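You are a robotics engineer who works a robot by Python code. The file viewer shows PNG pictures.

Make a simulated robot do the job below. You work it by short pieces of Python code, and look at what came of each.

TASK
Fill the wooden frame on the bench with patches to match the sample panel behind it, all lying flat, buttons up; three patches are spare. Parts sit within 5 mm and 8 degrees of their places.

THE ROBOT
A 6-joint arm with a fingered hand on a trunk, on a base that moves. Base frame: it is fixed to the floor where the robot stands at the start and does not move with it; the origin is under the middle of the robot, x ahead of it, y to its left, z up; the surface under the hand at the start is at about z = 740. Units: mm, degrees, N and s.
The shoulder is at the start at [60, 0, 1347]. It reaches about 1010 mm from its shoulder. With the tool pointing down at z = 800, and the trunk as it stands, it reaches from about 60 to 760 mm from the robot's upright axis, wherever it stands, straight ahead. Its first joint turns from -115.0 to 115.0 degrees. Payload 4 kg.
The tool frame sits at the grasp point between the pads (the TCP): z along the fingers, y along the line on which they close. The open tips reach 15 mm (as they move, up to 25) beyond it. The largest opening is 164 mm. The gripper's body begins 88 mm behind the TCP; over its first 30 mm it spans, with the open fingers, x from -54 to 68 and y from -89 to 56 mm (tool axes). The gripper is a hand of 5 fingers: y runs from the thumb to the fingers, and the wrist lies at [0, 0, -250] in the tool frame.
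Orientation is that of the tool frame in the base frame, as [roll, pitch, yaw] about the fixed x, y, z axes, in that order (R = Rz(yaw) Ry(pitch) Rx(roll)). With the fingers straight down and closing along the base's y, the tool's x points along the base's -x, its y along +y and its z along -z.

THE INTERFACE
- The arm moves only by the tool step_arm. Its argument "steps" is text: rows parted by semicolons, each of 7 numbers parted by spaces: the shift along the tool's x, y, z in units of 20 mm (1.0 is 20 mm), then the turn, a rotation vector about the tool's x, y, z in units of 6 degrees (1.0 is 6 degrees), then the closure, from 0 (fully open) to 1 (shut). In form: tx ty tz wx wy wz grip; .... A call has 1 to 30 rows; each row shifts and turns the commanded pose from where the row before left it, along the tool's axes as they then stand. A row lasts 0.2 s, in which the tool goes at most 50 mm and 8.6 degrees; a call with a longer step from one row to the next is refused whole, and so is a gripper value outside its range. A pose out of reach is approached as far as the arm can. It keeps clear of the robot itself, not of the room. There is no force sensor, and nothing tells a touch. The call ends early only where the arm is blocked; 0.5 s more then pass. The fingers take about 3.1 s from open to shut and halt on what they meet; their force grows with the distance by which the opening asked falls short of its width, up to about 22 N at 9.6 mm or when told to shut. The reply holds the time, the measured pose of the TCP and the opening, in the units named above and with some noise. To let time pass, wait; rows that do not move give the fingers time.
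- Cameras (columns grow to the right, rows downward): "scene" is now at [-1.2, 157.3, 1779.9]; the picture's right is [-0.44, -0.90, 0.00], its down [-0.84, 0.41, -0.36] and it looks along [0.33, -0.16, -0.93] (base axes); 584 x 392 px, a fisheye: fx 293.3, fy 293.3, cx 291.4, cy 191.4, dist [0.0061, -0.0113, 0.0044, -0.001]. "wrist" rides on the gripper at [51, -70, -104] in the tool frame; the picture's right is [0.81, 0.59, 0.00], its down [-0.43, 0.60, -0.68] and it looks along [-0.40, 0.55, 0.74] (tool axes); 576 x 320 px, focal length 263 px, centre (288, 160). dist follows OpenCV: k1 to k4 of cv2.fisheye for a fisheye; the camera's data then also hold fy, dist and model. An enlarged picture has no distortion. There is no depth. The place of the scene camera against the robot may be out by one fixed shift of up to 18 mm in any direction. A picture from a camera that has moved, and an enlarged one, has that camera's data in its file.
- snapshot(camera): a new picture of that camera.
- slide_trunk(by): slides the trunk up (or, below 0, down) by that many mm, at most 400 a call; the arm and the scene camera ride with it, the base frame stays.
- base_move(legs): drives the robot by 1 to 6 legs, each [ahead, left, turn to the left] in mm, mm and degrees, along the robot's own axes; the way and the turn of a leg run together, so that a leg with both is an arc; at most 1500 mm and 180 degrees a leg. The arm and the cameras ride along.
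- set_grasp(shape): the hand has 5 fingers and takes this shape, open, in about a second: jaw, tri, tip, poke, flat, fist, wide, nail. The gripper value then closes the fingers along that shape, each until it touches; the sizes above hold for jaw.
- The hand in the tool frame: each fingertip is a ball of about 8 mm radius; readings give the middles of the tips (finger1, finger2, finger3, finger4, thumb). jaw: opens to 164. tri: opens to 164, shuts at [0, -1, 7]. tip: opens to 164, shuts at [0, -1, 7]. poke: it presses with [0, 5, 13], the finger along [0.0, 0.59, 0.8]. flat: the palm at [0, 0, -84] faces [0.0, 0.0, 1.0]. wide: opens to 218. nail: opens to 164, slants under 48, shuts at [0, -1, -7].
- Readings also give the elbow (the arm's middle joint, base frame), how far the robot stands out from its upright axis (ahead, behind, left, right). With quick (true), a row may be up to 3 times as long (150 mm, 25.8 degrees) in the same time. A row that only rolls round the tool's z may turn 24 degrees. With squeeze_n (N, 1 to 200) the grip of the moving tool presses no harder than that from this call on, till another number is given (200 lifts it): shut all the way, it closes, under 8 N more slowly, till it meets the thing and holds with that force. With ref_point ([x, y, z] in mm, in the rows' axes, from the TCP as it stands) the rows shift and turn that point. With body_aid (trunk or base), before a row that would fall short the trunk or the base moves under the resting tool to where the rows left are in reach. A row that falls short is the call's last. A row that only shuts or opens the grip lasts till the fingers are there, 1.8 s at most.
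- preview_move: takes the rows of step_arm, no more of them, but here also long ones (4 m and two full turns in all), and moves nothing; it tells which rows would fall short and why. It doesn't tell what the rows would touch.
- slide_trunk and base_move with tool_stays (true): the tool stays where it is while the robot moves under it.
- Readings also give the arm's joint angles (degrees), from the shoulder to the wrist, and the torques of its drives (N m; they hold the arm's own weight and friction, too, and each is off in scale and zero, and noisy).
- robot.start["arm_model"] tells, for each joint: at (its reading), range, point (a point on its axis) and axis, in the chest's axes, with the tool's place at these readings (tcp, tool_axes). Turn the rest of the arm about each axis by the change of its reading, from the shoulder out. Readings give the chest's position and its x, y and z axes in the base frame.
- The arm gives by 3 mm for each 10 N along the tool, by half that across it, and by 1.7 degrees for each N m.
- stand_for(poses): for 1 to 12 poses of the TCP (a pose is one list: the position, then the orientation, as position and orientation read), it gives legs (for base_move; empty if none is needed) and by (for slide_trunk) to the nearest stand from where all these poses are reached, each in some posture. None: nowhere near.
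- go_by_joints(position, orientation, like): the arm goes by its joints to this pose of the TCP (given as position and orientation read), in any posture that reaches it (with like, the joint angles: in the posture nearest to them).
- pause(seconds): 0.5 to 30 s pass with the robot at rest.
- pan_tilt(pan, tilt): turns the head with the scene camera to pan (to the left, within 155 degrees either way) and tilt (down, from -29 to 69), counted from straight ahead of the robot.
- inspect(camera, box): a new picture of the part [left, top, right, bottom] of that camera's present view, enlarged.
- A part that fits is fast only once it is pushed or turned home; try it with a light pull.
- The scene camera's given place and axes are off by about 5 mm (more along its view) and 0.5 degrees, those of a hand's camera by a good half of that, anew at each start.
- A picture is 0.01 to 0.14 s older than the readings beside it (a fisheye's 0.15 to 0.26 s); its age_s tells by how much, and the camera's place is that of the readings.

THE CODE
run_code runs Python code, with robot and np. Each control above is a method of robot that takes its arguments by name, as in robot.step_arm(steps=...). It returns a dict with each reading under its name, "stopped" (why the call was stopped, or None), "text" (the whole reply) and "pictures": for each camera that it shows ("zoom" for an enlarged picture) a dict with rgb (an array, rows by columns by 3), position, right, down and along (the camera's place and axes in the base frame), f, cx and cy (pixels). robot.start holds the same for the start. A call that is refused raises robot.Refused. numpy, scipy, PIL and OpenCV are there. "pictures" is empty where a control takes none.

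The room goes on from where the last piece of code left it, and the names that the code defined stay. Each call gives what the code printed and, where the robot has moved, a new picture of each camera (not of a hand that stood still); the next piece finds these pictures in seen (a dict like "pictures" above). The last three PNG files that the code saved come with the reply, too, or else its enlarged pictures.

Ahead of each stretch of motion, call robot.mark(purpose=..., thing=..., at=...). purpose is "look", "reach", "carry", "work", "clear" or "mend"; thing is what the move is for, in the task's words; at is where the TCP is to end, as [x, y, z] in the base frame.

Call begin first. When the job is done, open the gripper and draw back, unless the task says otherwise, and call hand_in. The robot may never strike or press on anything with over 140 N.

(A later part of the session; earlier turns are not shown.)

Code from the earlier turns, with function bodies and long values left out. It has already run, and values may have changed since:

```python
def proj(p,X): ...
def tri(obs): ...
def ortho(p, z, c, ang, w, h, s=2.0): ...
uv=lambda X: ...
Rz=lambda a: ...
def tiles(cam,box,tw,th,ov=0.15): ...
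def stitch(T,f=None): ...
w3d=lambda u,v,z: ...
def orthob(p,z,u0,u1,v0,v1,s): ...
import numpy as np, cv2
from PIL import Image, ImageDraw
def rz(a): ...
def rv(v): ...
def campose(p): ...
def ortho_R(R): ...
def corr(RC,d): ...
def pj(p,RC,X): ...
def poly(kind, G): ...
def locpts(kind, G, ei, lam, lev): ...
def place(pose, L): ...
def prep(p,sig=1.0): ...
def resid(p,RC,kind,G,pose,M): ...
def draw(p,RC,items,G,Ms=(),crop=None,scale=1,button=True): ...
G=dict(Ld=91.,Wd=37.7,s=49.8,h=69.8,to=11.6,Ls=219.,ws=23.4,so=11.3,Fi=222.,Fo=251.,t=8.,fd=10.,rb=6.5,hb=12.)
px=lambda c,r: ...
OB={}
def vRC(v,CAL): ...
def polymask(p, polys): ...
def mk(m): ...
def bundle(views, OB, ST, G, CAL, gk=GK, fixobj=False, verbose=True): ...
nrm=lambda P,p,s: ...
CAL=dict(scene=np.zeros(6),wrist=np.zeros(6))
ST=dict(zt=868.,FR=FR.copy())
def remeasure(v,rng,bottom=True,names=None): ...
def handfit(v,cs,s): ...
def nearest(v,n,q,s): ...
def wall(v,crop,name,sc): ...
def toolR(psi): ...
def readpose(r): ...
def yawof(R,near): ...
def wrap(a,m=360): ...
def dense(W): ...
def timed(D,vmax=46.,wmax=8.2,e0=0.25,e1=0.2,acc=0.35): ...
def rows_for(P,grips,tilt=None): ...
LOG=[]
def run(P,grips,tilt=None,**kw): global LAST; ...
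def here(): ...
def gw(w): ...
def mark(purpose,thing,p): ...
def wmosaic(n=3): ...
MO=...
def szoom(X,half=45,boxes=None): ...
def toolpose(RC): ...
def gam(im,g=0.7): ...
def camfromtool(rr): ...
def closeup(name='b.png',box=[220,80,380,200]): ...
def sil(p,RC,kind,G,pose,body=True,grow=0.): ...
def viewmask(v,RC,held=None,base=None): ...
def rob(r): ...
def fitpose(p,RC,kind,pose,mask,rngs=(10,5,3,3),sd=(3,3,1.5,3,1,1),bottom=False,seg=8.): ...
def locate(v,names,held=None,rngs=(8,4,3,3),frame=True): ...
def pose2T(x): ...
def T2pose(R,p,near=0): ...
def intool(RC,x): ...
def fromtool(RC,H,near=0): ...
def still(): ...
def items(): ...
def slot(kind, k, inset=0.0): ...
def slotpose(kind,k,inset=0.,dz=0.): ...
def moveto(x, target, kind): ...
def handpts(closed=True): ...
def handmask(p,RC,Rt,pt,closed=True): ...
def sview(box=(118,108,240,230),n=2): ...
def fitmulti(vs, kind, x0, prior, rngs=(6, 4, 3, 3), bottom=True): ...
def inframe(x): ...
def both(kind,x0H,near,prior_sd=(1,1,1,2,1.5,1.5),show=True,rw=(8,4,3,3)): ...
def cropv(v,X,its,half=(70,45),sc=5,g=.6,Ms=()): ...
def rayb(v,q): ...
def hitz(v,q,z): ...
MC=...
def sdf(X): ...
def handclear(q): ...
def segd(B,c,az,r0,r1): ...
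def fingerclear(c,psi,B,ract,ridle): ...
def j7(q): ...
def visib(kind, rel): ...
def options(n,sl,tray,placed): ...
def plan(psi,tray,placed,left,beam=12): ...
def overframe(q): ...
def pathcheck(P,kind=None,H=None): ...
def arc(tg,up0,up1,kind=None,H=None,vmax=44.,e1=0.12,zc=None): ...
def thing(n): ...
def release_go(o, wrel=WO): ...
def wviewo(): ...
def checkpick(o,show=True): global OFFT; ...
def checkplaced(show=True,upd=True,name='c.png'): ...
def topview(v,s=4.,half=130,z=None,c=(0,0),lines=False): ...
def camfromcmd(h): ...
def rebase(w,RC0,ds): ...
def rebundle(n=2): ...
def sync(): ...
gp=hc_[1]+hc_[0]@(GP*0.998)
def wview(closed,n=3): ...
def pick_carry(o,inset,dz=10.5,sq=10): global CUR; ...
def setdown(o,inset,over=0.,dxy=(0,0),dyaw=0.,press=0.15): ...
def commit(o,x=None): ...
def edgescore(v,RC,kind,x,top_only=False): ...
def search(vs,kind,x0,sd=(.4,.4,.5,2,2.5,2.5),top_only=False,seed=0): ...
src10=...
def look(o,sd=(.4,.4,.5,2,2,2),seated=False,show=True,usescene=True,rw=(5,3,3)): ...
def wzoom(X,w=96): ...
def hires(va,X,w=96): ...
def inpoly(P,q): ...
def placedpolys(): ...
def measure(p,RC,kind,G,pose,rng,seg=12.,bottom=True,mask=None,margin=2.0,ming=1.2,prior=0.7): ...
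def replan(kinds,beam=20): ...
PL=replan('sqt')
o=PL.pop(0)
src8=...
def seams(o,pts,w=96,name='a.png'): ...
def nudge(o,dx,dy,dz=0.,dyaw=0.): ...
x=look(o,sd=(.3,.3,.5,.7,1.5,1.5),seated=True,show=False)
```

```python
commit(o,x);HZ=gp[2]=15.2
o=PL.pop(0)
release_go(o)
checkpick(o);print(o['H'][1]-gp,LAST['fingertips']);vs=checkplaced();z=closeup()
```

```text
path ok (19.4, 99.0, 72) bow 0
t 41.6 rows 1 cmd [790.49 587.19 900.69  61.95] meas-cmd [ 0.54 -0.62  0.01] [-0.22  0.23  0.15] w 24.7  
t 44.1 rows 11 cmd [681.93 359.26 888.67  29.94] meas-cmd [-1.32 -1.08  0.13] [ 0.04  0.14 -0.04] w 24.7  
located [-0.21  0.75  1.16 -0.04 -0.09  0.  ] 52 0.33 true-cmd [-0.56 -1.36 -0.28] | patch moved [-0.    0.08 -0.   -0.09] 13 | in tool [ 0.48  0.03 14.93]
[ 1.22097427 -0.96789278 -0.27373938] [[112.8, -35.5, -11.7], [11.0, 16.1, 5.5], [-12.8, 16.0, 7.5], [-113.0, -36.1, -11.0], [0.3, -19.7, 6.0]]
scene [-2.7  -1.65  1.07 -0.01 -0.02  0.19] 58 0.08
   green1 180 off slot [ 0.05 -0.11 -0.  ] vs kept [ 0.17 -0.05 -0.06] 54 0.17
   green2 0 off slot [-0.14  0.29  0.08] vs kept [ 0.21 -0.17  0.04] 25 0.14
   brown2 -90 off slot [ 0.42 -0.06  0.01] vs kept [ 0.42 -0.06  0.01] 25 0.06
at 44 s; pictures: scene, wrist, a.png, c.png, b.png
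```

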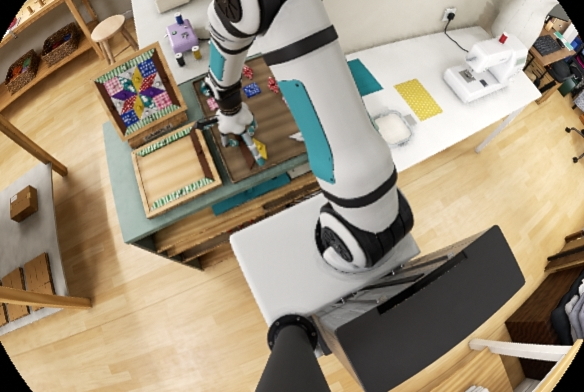

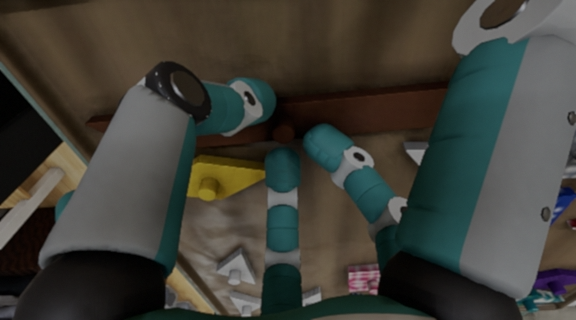

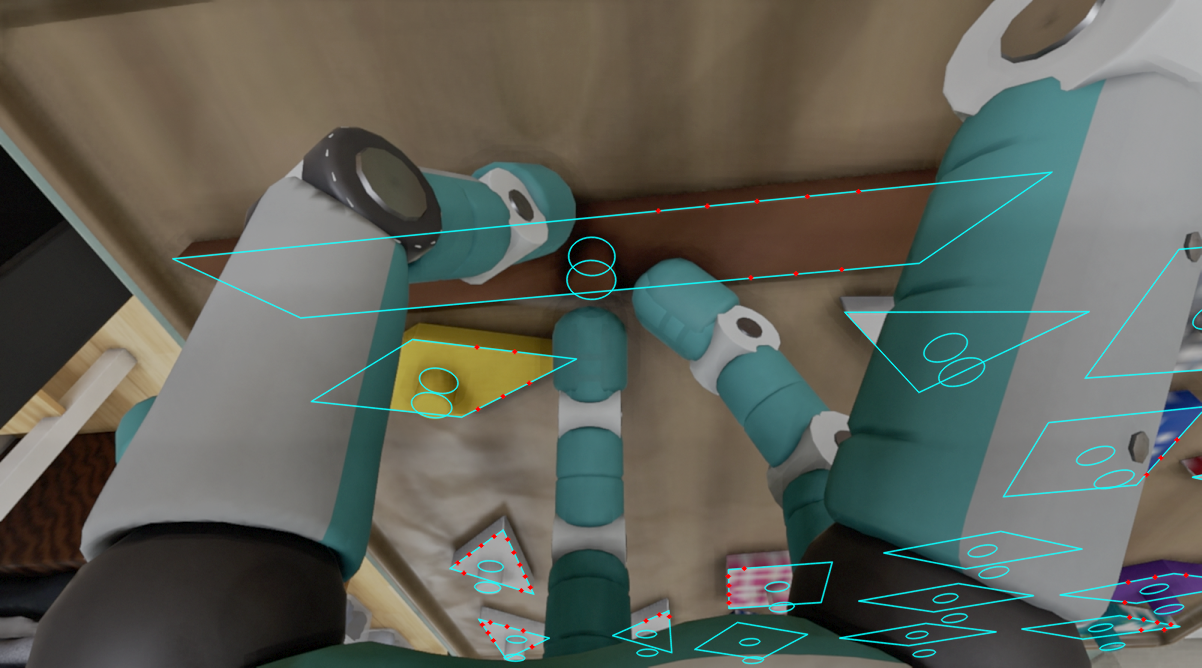

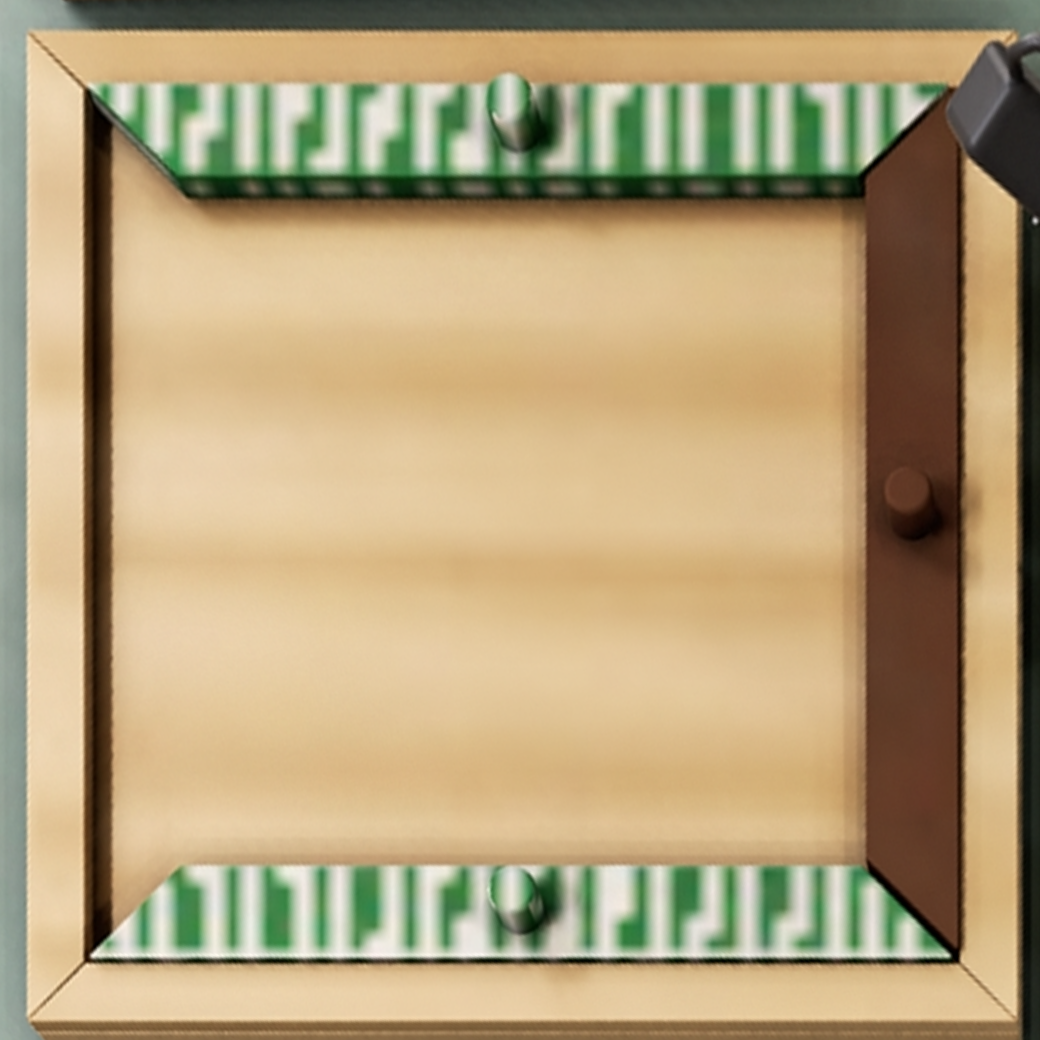

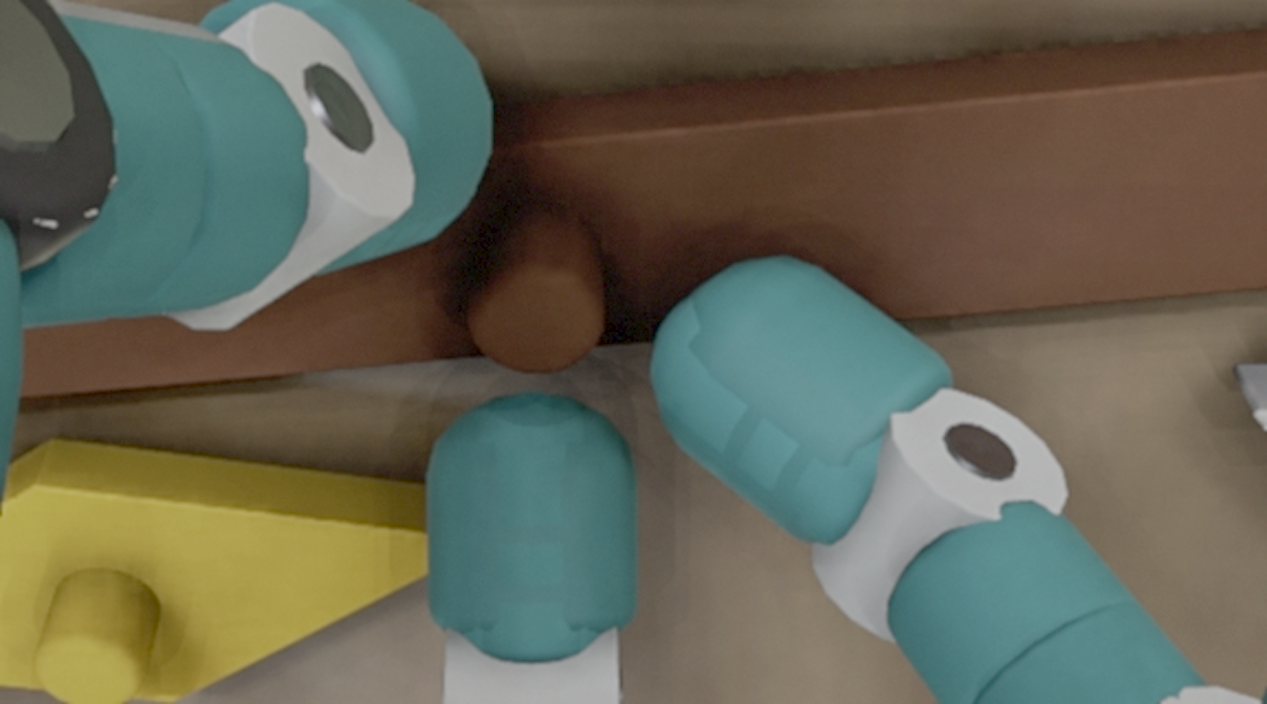

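```python
def adopt(w=0.7):
    for n,q in OB.items():
        if q.get('placed') and 'xs' in q:
            q['pose']=q['pose']+w*(q['xs']-q['pose'])*[1,1,0,1];q.pop('xs')
adopt()
PV=[(o['v'],[n for n in still() if not OB[n].get('placed')])]
pick_carry(o,inset=0.9)
x=look(o)
```

```text
t 45.3 rows 2 cmd [682.5  360.7  888.67  29.94] meas-cmd [-1.28  1.   -0.07] [-0.05  0.09  0.06] w 21.0  
path ok (77.9, 46.9, 103) bow 0
t 48.4 rows 13 cmd [691.09 683.85 909.3   30.09] meas-cmd [0.72 0.89 0.4 ] [-0.05  0.09 -0.09] w 16.2  
wrist [ 0.13 -0.92 -0.66 -0.17  0.03  0.12] 56 0.58
prior  [  0.34  97.84  12.9  -90.     0.15  -0.14] 
search [  0.65  97.51  11.73 -89.33  -0.11  -2.63] 5.7 
fit    [  0.35  97.6   12.04 -89.18  -0.    -2.26] [0.48 0.17 0.26 0.14 0.25 0.78] [0.88, 0.28] [17, 7] scene loc 87 0.21
off slot [ 0.35 -0.39  9.74  0.82]
at 48 s; pictures: scene, wrist, a.png, b.png
```

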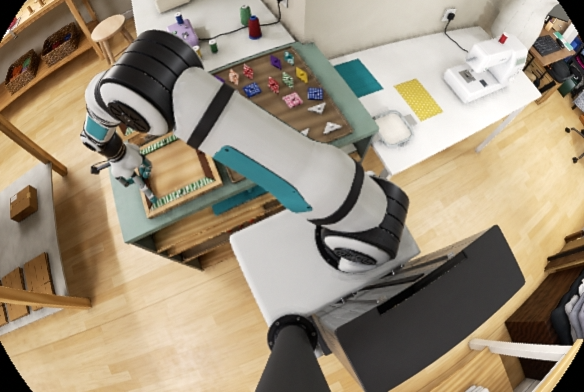

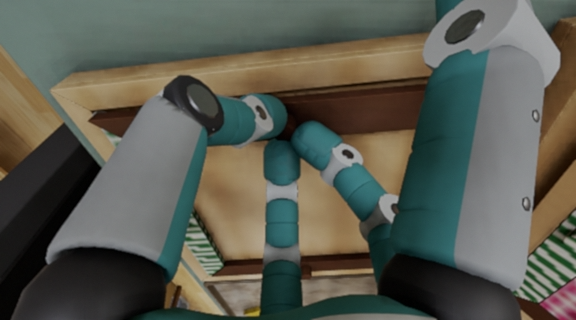

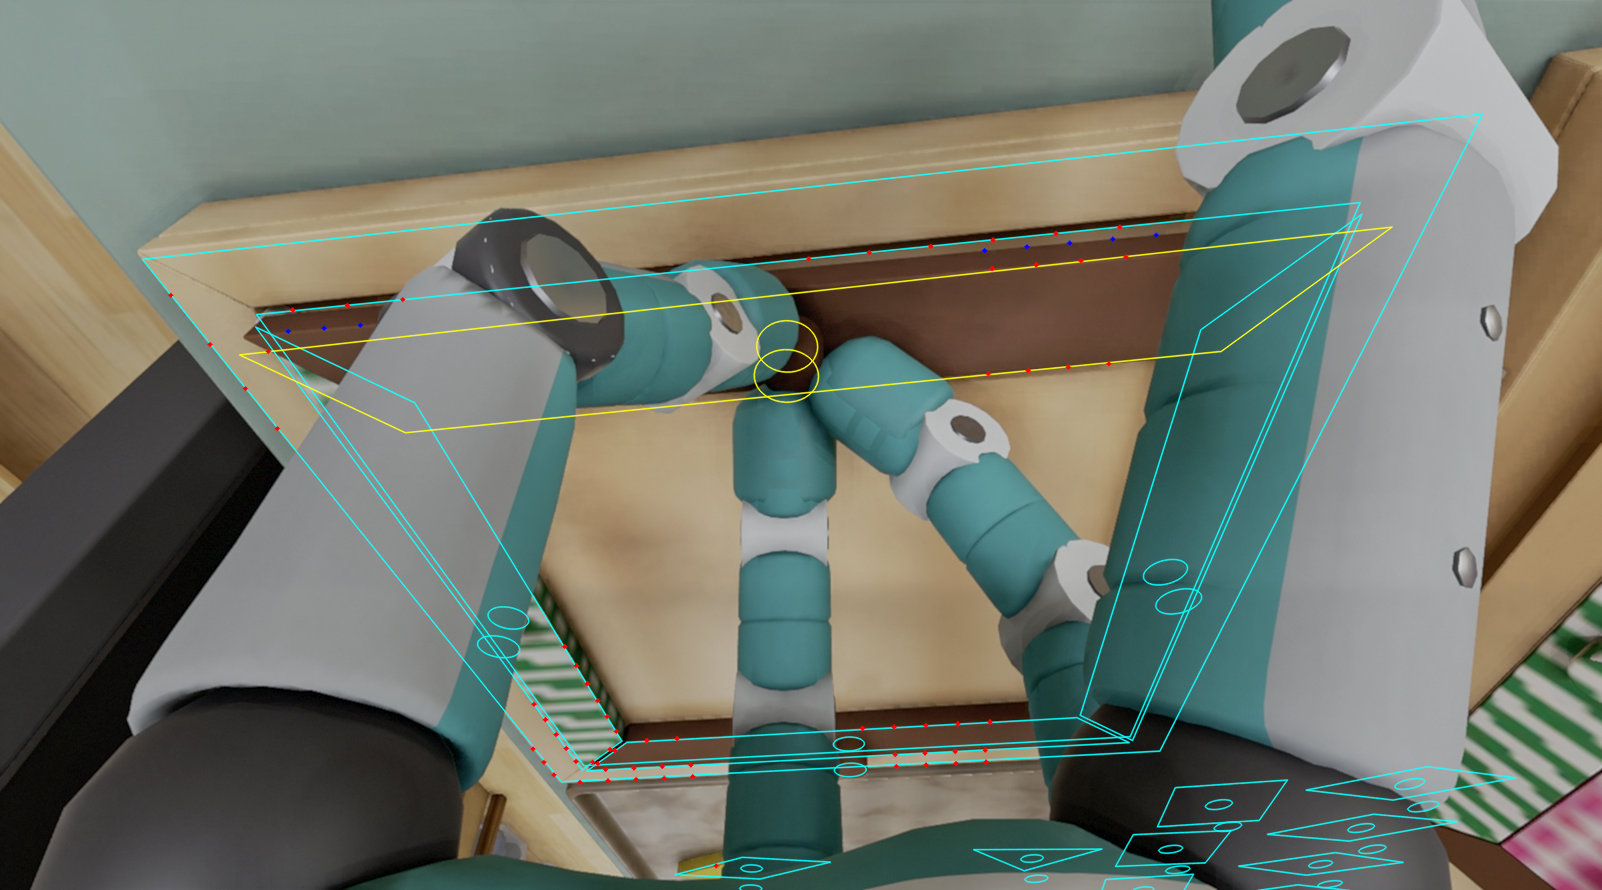

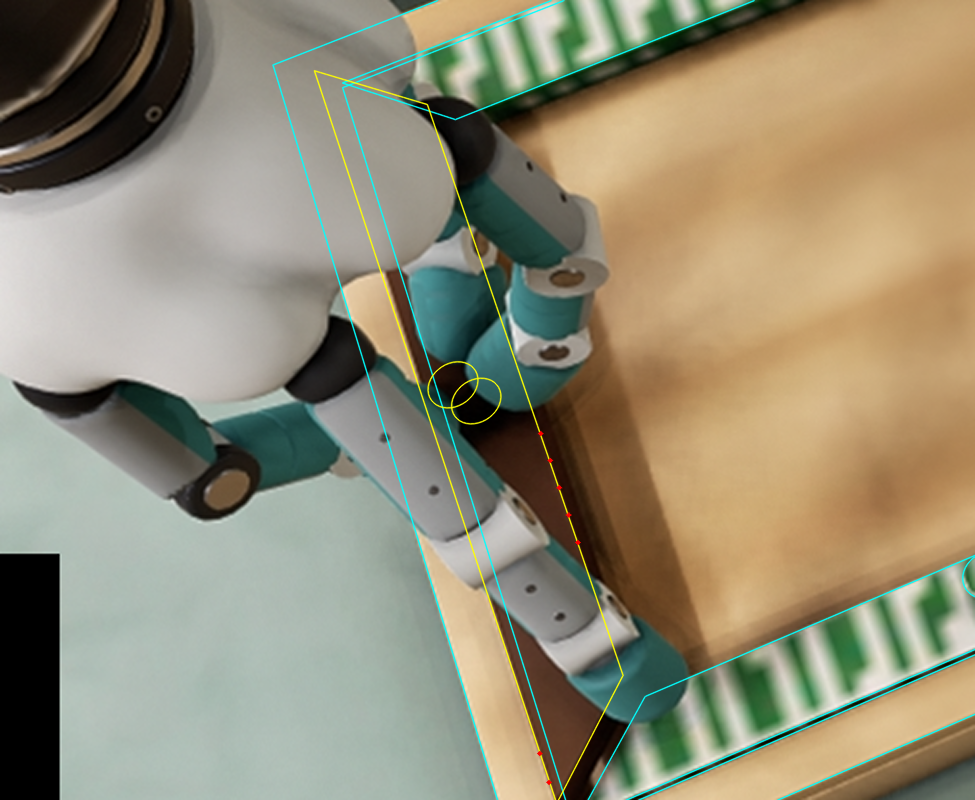

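```python
print([ (l['r']['width'],l['r']['fingertips']) for l in LOG[-2:]])
z=closeup('c.png')
va,vs=o['va'],o['vs']
extra=nrm([(120,700),(380,315),(440,262),(455,230),(500,200),(560,215),(620,255),(700,255),(700,420),(570,420),(300,700)],va['p'],1)
va['mask0']|=polymask(va['p'],[extra])
x0=o['views'][-1][2]
va['d'][:]=0;va['ds']=np.array([1.2,1.2,1.2,.15,.15,.15])
RC,n,rms=locate(va,still(),('s',x0+[0,2,0,0,0,0]),rngs=(14,10,6,4,3));print(va['d'].round(2),n,rms)
Image.fromarray(gam(draw(va['p'],RC,items(),G,list(va['M'].values())))).save('a.png')
Image.fromarray(gam(cv2.resize(va['p']['rgb'][180:460,120:480],None,fx=3.5,fy=3.5,interpolation=cv2.INTER_CUBIC))).save('b.png')
```

```text
[(21.0, [[98.9, -31.7, -0.2], [7.6, 9.9, 2.8], [-6.8, 9.9, 4.5], [-99.3, -31.7, 0.5], [-0.7, -11.0, 2.8]]), (16.2, [[90.0, -29.3, 4.9], [8.2, 9.8, 3.6], [-6.1, 8.5, 5.1], [-88.6, -29.0, 4.6], [0.3, -11.4, 4.4]])]
[-0.37  0.44  1.53 -0.11  0.02  0.16] 61 0.47760472594915593
at 48 s; pictures: c.png, a.png, b.png
```

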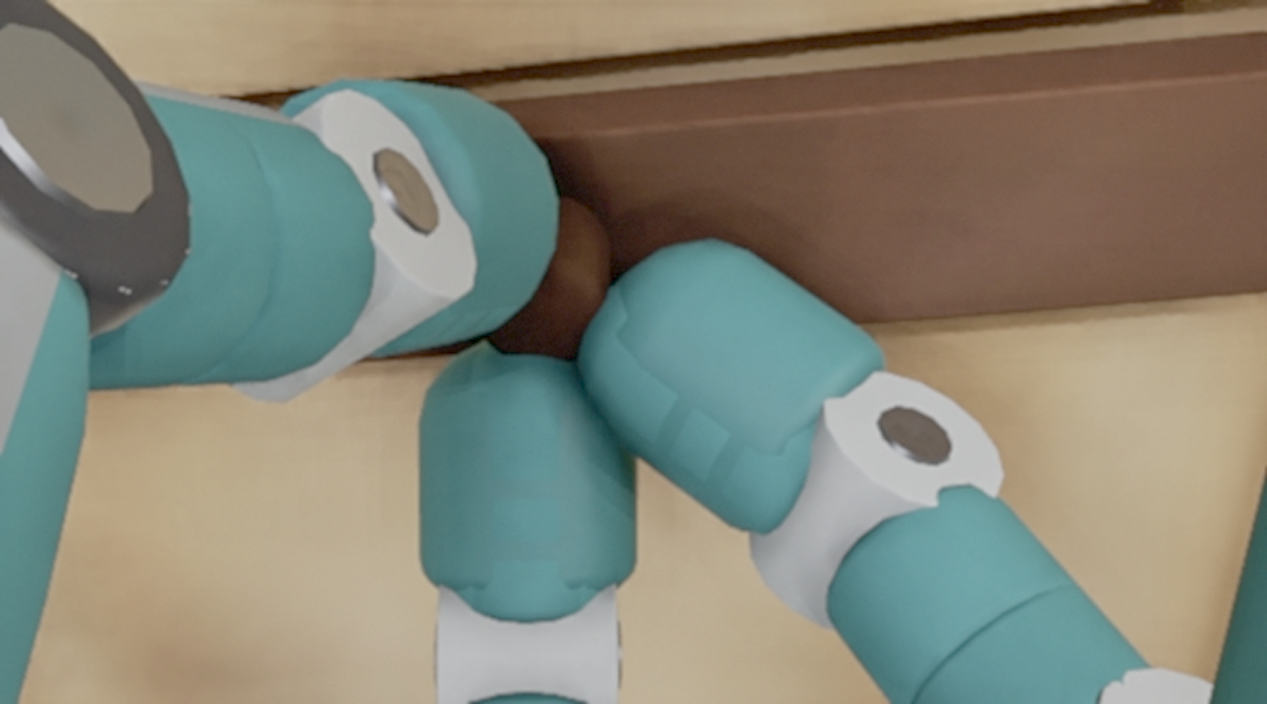

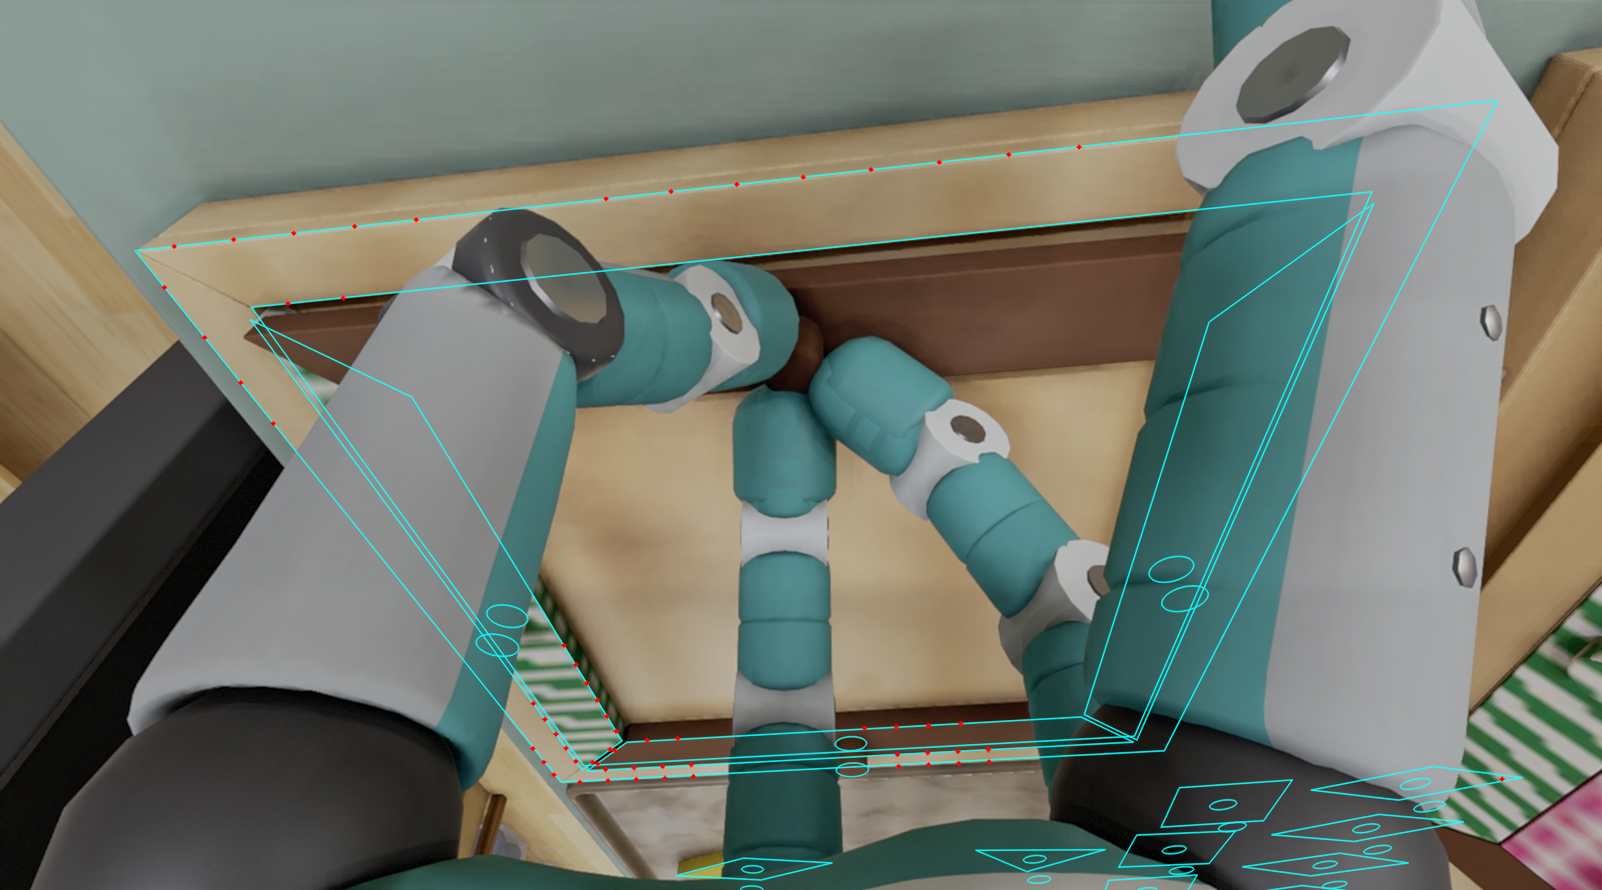

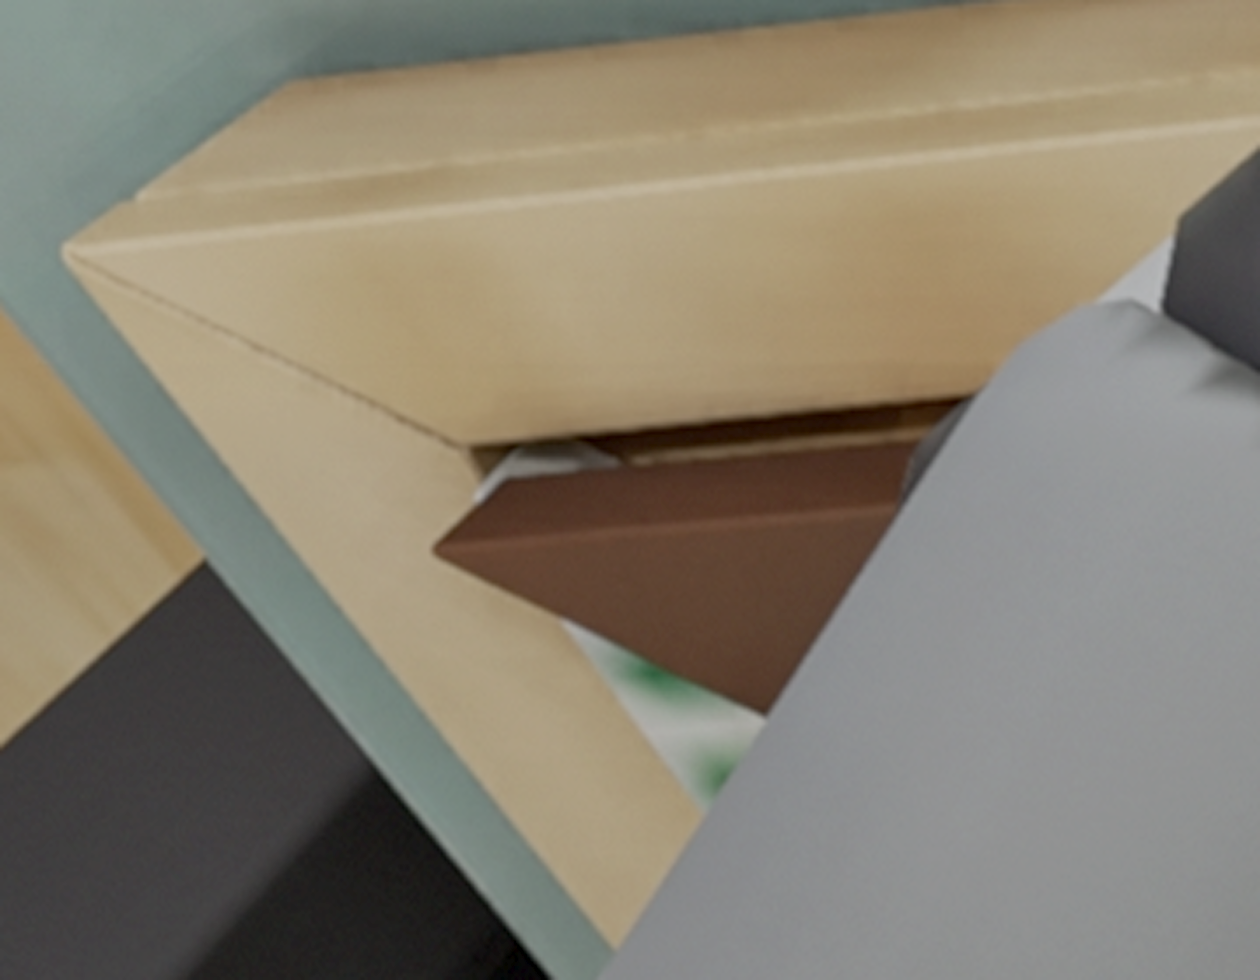

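```python
p=va['p']
M2=[nrm([(20,900),(50,820),(130,725),(126,695),(345,378),(380,318),(378,305),(410,283),(452,262),(452,240),(495,203),(545,208),(590,235),(615,258),(700,256),(760,266),(800,298),(812,315),(828,345),(860,333),(890,335),(955,378),(958,398),(1000,412),(1013,445),(1070,535),(1108,540),(1140,420),(1178,260),(1188,200),(1172,150),(1207,80),(1207,-5),(1610,-5),(1610,240),(1530,250),(1475,800),(1460,900),(1035,900),(1030,740),(995,630),(925,520),(888,485),(840,455),(840,500),(838,690),(848,860),(718,860),(728,410),(735,395),(680,416),(580,412),(500,740),(470,800),(470,900)],p,1),MO[3]]
va['mask0']=polymask(p,M2)
x0=fromtool(RC,(toolR(29.94).T@rz(o['x'][3]),np.r_[gp[:2],15.5]),-90)
for it in range(2):
    x,sc=search([va,vs],'s',x0,sd=(1,1,.8,1.5,1.5,3));print(inframe(x).round(2),sc)
    RC,n,rms=locate(va,still(),('s',x),rngs=(6,4,3));print(va['d'].round(2),n,rms)
x,sc=search([va,vs],'s',x0,sd=(1,1,.8,1.5,1.5,3),seed=2);print(inframe(x).round(2),sc)
x,Ms,sd,rms=fitmulti([va,vs],'s',x,lambda y:(y-x0)/[1.5,1.5,1,3,3,5],rngs=(2.5,2.5));print(inframe(x0).round(2),inframe(x).round(2),sd.round(2),rms)
Image.fromarray(gam(draw(va['p'],RC,items()+[('s',x,(255,255,0))],G,list(va['M'].values())+[Ms[0]],crop=(100,60,1300,820),scale=1.3))).save('a.png')
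RCs=vRC(vs,CAL);q=pj(vs['p'],RCs,x[:3])[0]
Image.fromarray(gam(draw(vs['p'],RCs,items()+[('s',x,(255,255,0))],G,[Ms[1]],crop=(q[0]-100,q[1]-100,q[0]+130,q[1]+260),scale=3))).save('b.png')
```

```text
[ -1.    97.36  12.18 -89.82   2.01   1.23] 6.858780760894156
[-0.47  0.28  1.64 -0.14  0.03  0.13] 69 0.4702022603069972
[  0.77  97.18  11.83 -90.     1.04  -2.4 ] 7.119629307545758
[-0.49  0.28  1.64 -0.14  0.03  0.13] 69 0.4700103540038833
[  0.59  97.13  11.69 -90.04   1.03  -2.38] 7.120714508739461
[ -0.43  95.55  11.56 -90.1    0.11  -0.12] [  0.93  97.08  11.64 -90.16   0.82  -2.57] [0.24 0.15 0.23 0.12 0.2  0.48] [0.18, 0.48]
at 48 s; pictures: a.png, b.png
```

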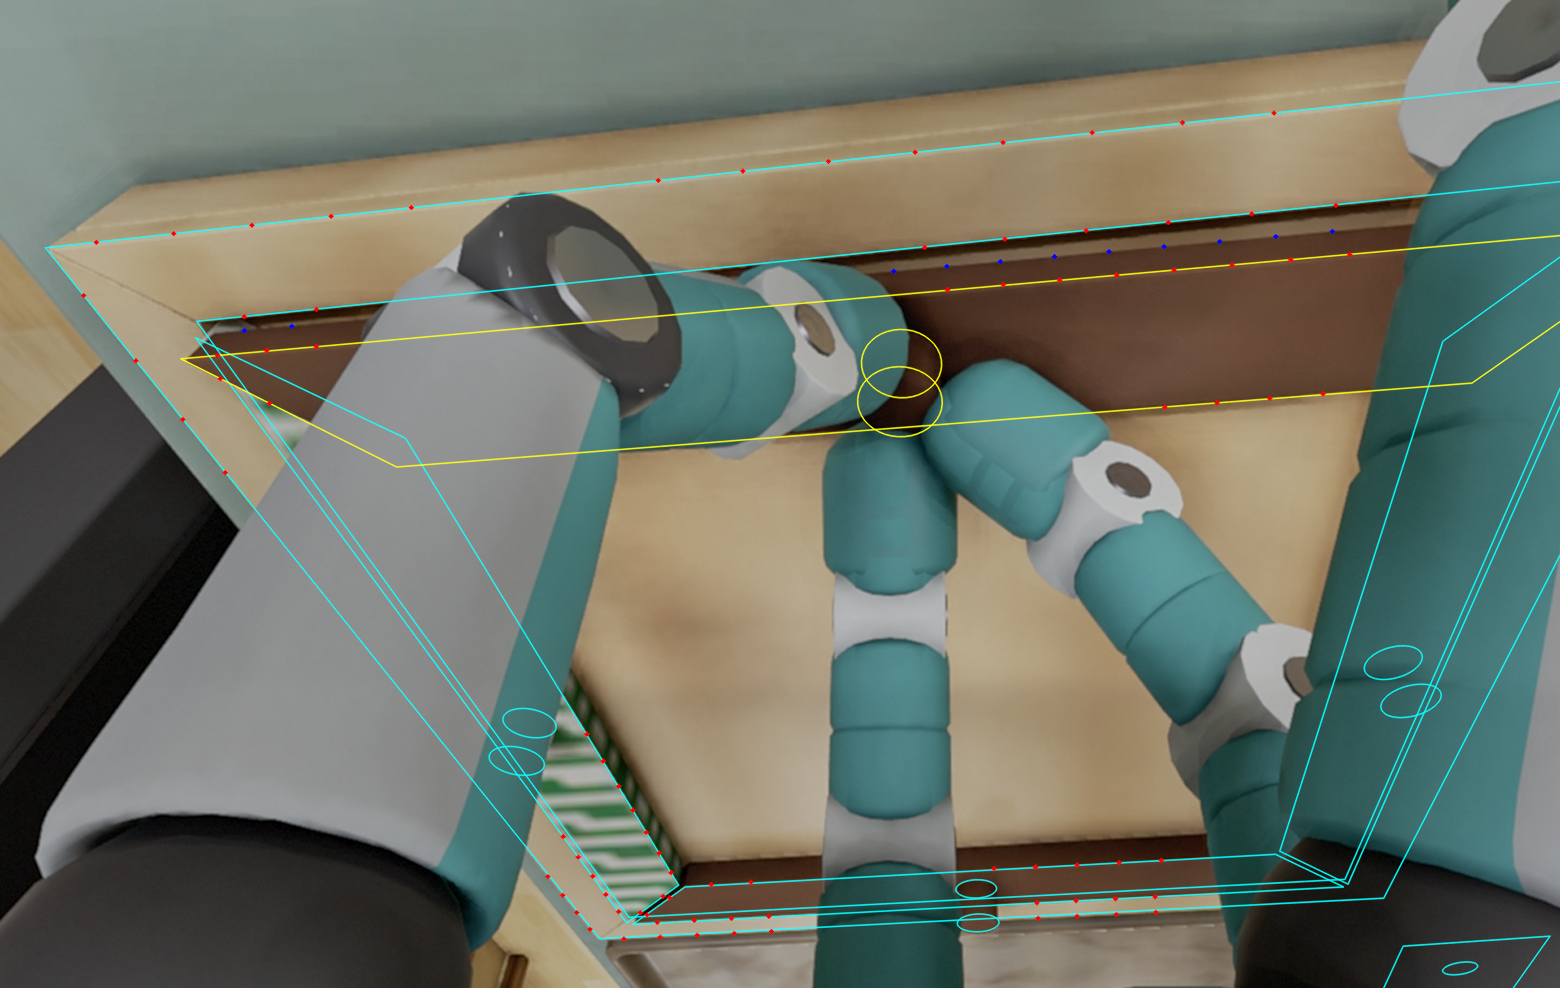

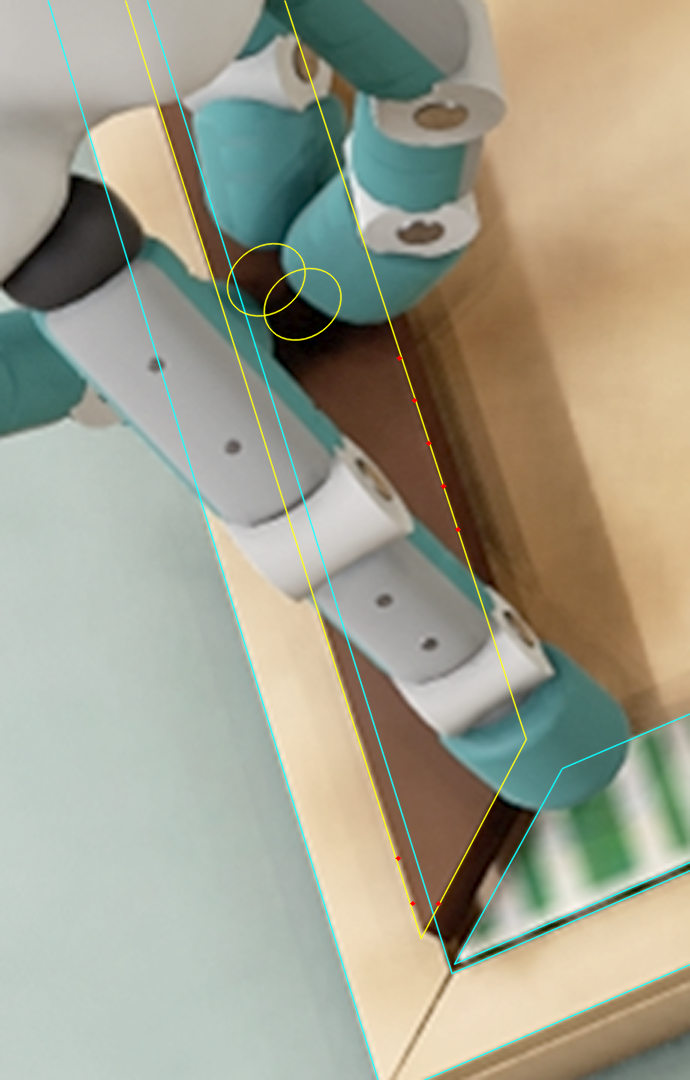

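```python
o['xh']=x
va['p']['rgb'].shape
ims=[]
for X in [(55,115,0),(-100,113,0)]:
    z=hires(va,place(ST['FR'],np.array([X]))[0],110);z['rgb']=gam(z['rgb'],.7)
    ims.append(np.hstack([draw(z,RC,[],G,scale=1.3),draw(z,RC,items()+[('s',x,(255,255,0))],G,scale=1.3,button=False)]))
Image.fromarray(np.vstack(ims)).save('a.png')
for n,M in va['M'].items():
    if len(M): print(n,[(int(m[0]),round(float(r/m[7]),1)) for m,r in zip(M,resid(va['p'],RC,n if n in('fi','fo') else OB[n]['kind'],G,ST['FR'] if n in('fi','fo') else OB[n]['pose'],M))])
```

```text
green1 [(0, -0.1), (0, -0.1), (0, -0.1), (0, -0.1), (0, -0.3), (0, -0.3), (0, -0.3), (2, 0.1), (2, 0.2), (2, 0.4), (2, 0.1), (2, 0.2), (3, -0.0), (3, 0.1)]
brown2 [(0, -0.2), (0, -0.2), (0, -0.2), (0, -0.5), (0, -0.8), (0, -0.8), (0, -0.6), (1, -0.1), (1, 0.5), (2, 0.6), (2, 0.6), (2, 0.5), (2, 0.6), (2, 0.2), (2, 0.2), (2, 0.0), (2, 0.0)]
fi [(1, -0.5), (1, -0.5), (1, -0.4), (1, -0.3), (1, -0.3), (1, -0.4), (1, -0.3), (1, -0.3)]
fo [(1, -0.1), (1, -0.3), (1, -0.3), (1, -0.3), (1, -0.2), (1, -0.4), (1, -0.3), (1, -0.2), (1, -0.0), (1, -0.1), (1, 0.0), (1, -0.0), (1, 0.1), (2, -0.0), (2, -0.1), (2, -0.2), (2, -0.3), (2, -1.2), (2, -1.2), (2, -1.2), (2, -1.2), (3, -1.2), (3, -1.1), (3, -1.2), (3, -1.3), (3, -1.2), (3, -1.6), (3, -1.7), (3, -1.8), (3, -1.7)]
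at 48 s; pictures: a.png
```

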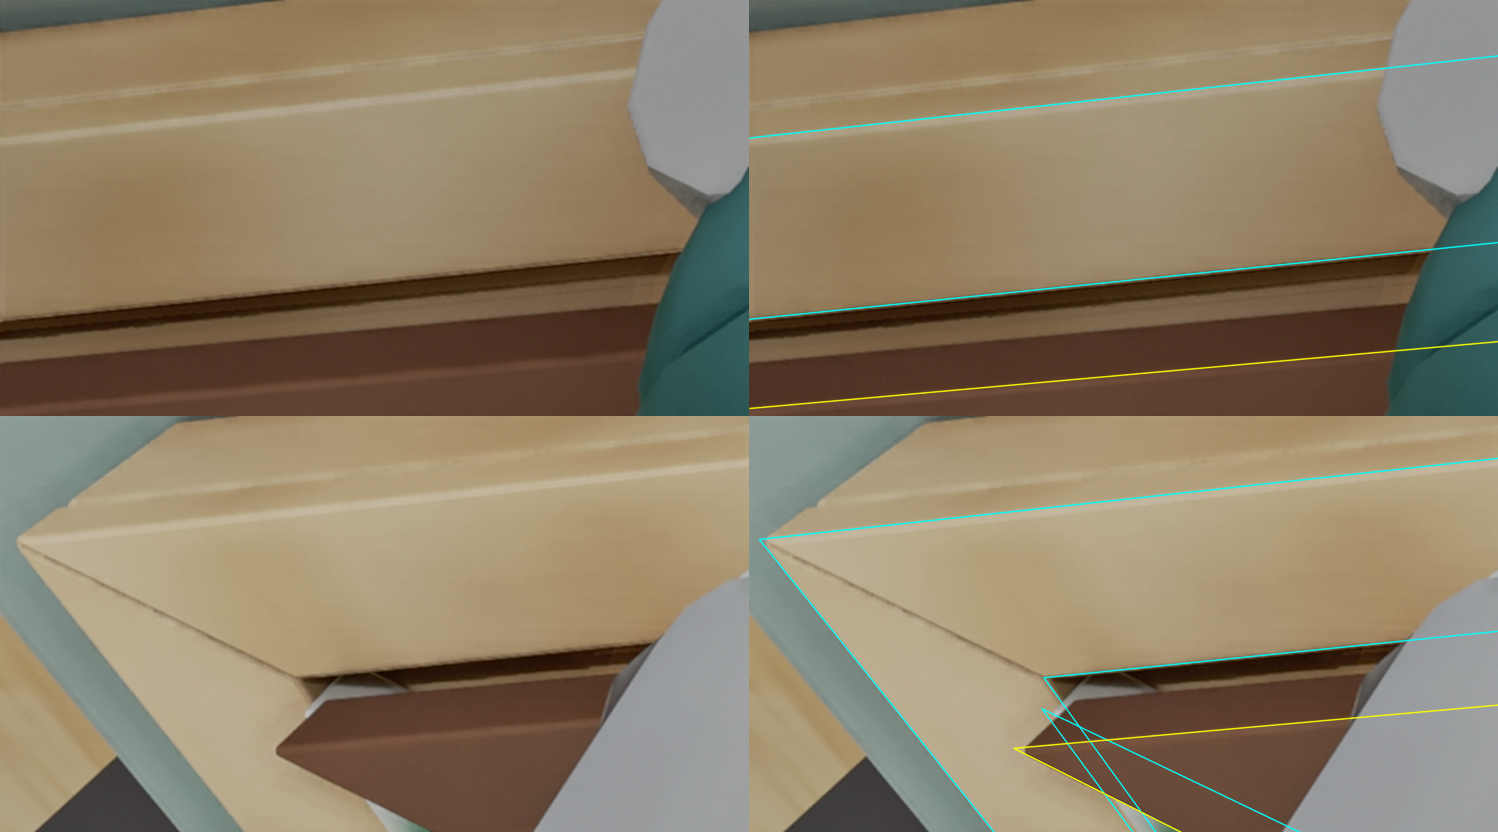

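```python
o['H']=intool(RC,x);MCsave=MC;MC=M2
setdown(o,inset=0.9,over=0.3,dxy=(-0.2,0))
x=look(o,sd=(.5,.5,.6,.7,1.2,2),seated=True,rw=(10,6,4,3))
MC=MCsave
```

```text
t 49.9 rows 6 cmd [689.96 685.05 899.81  30.25] meas-cmd [-1.44 -0.35  0.89] [-0.05  0.09 -0.25] w 13.9  
wrist [-0.65  1.25  0.9  -0.12 -0.11  0.24] 64 0.52
prior  [ -0.7   98.19   3.33 -90.18   0.79  -2.55] 
search [ -2.03  98.32   1.97 -90.    -0.03  -7.54] 10.3 
fit    [ -1.1   97.74   2.84 -89.97  -0.61  -4.12] [0.43 0.2  0.35 0.26 0.26 0.67] [0.68, 0.24] [14, 4] scene loc 82 0.23
off slot [-1.1  -0.25  0.54  0.03]
at 50 s; pictures: scene, wrist, a.png, b.png
```

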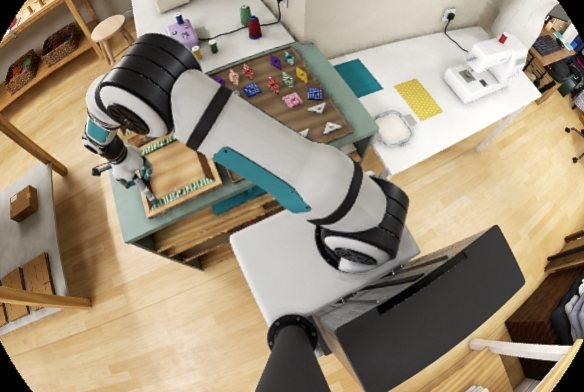

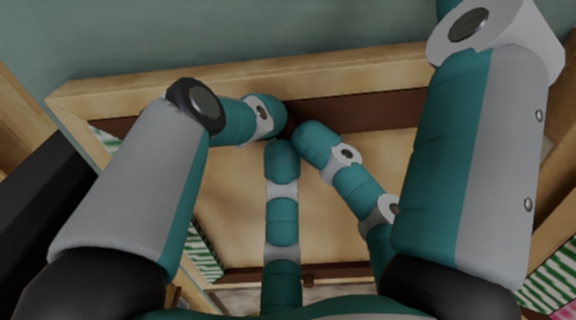

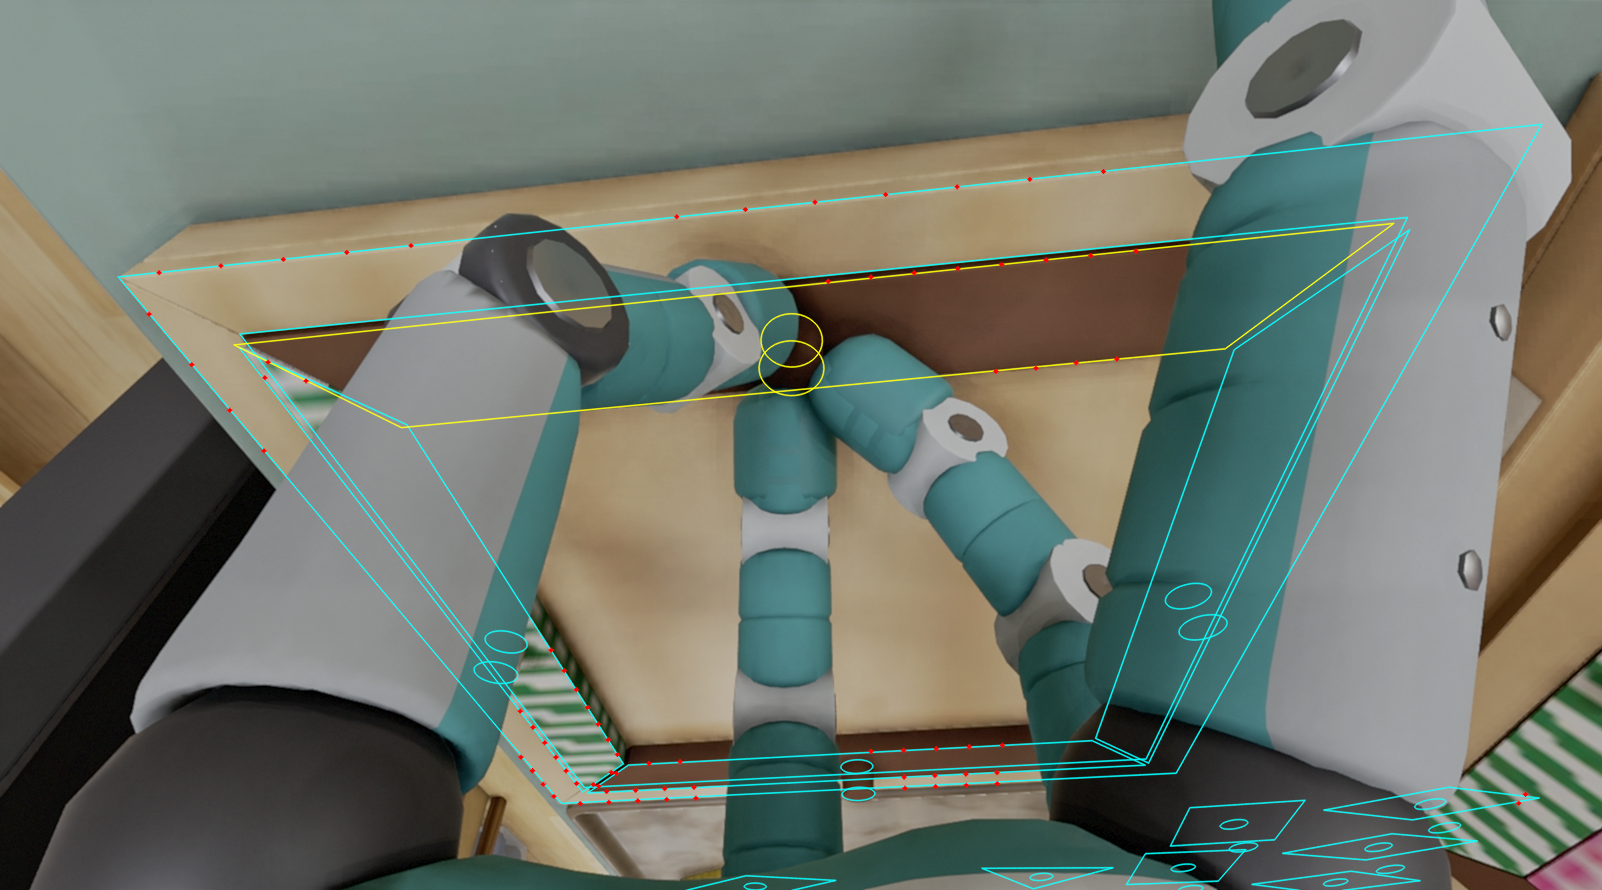

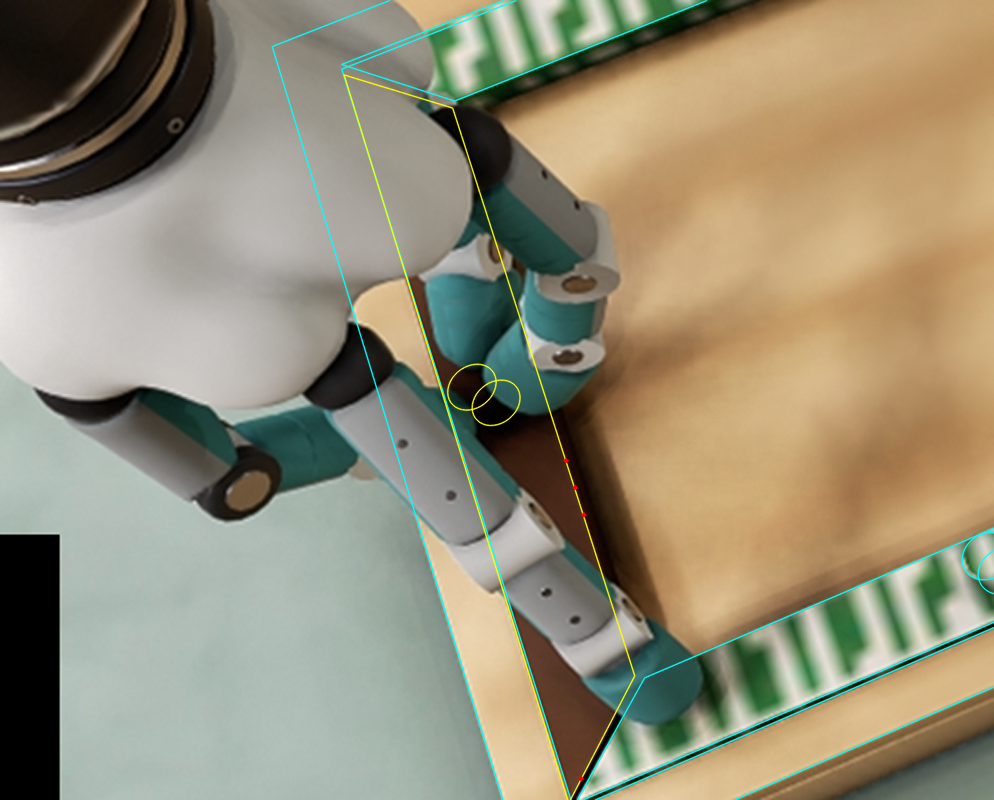

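```python
seams(o,[(-100,100),(40,105)],110)
```

```text
at 50 s; pictures: a.png
```

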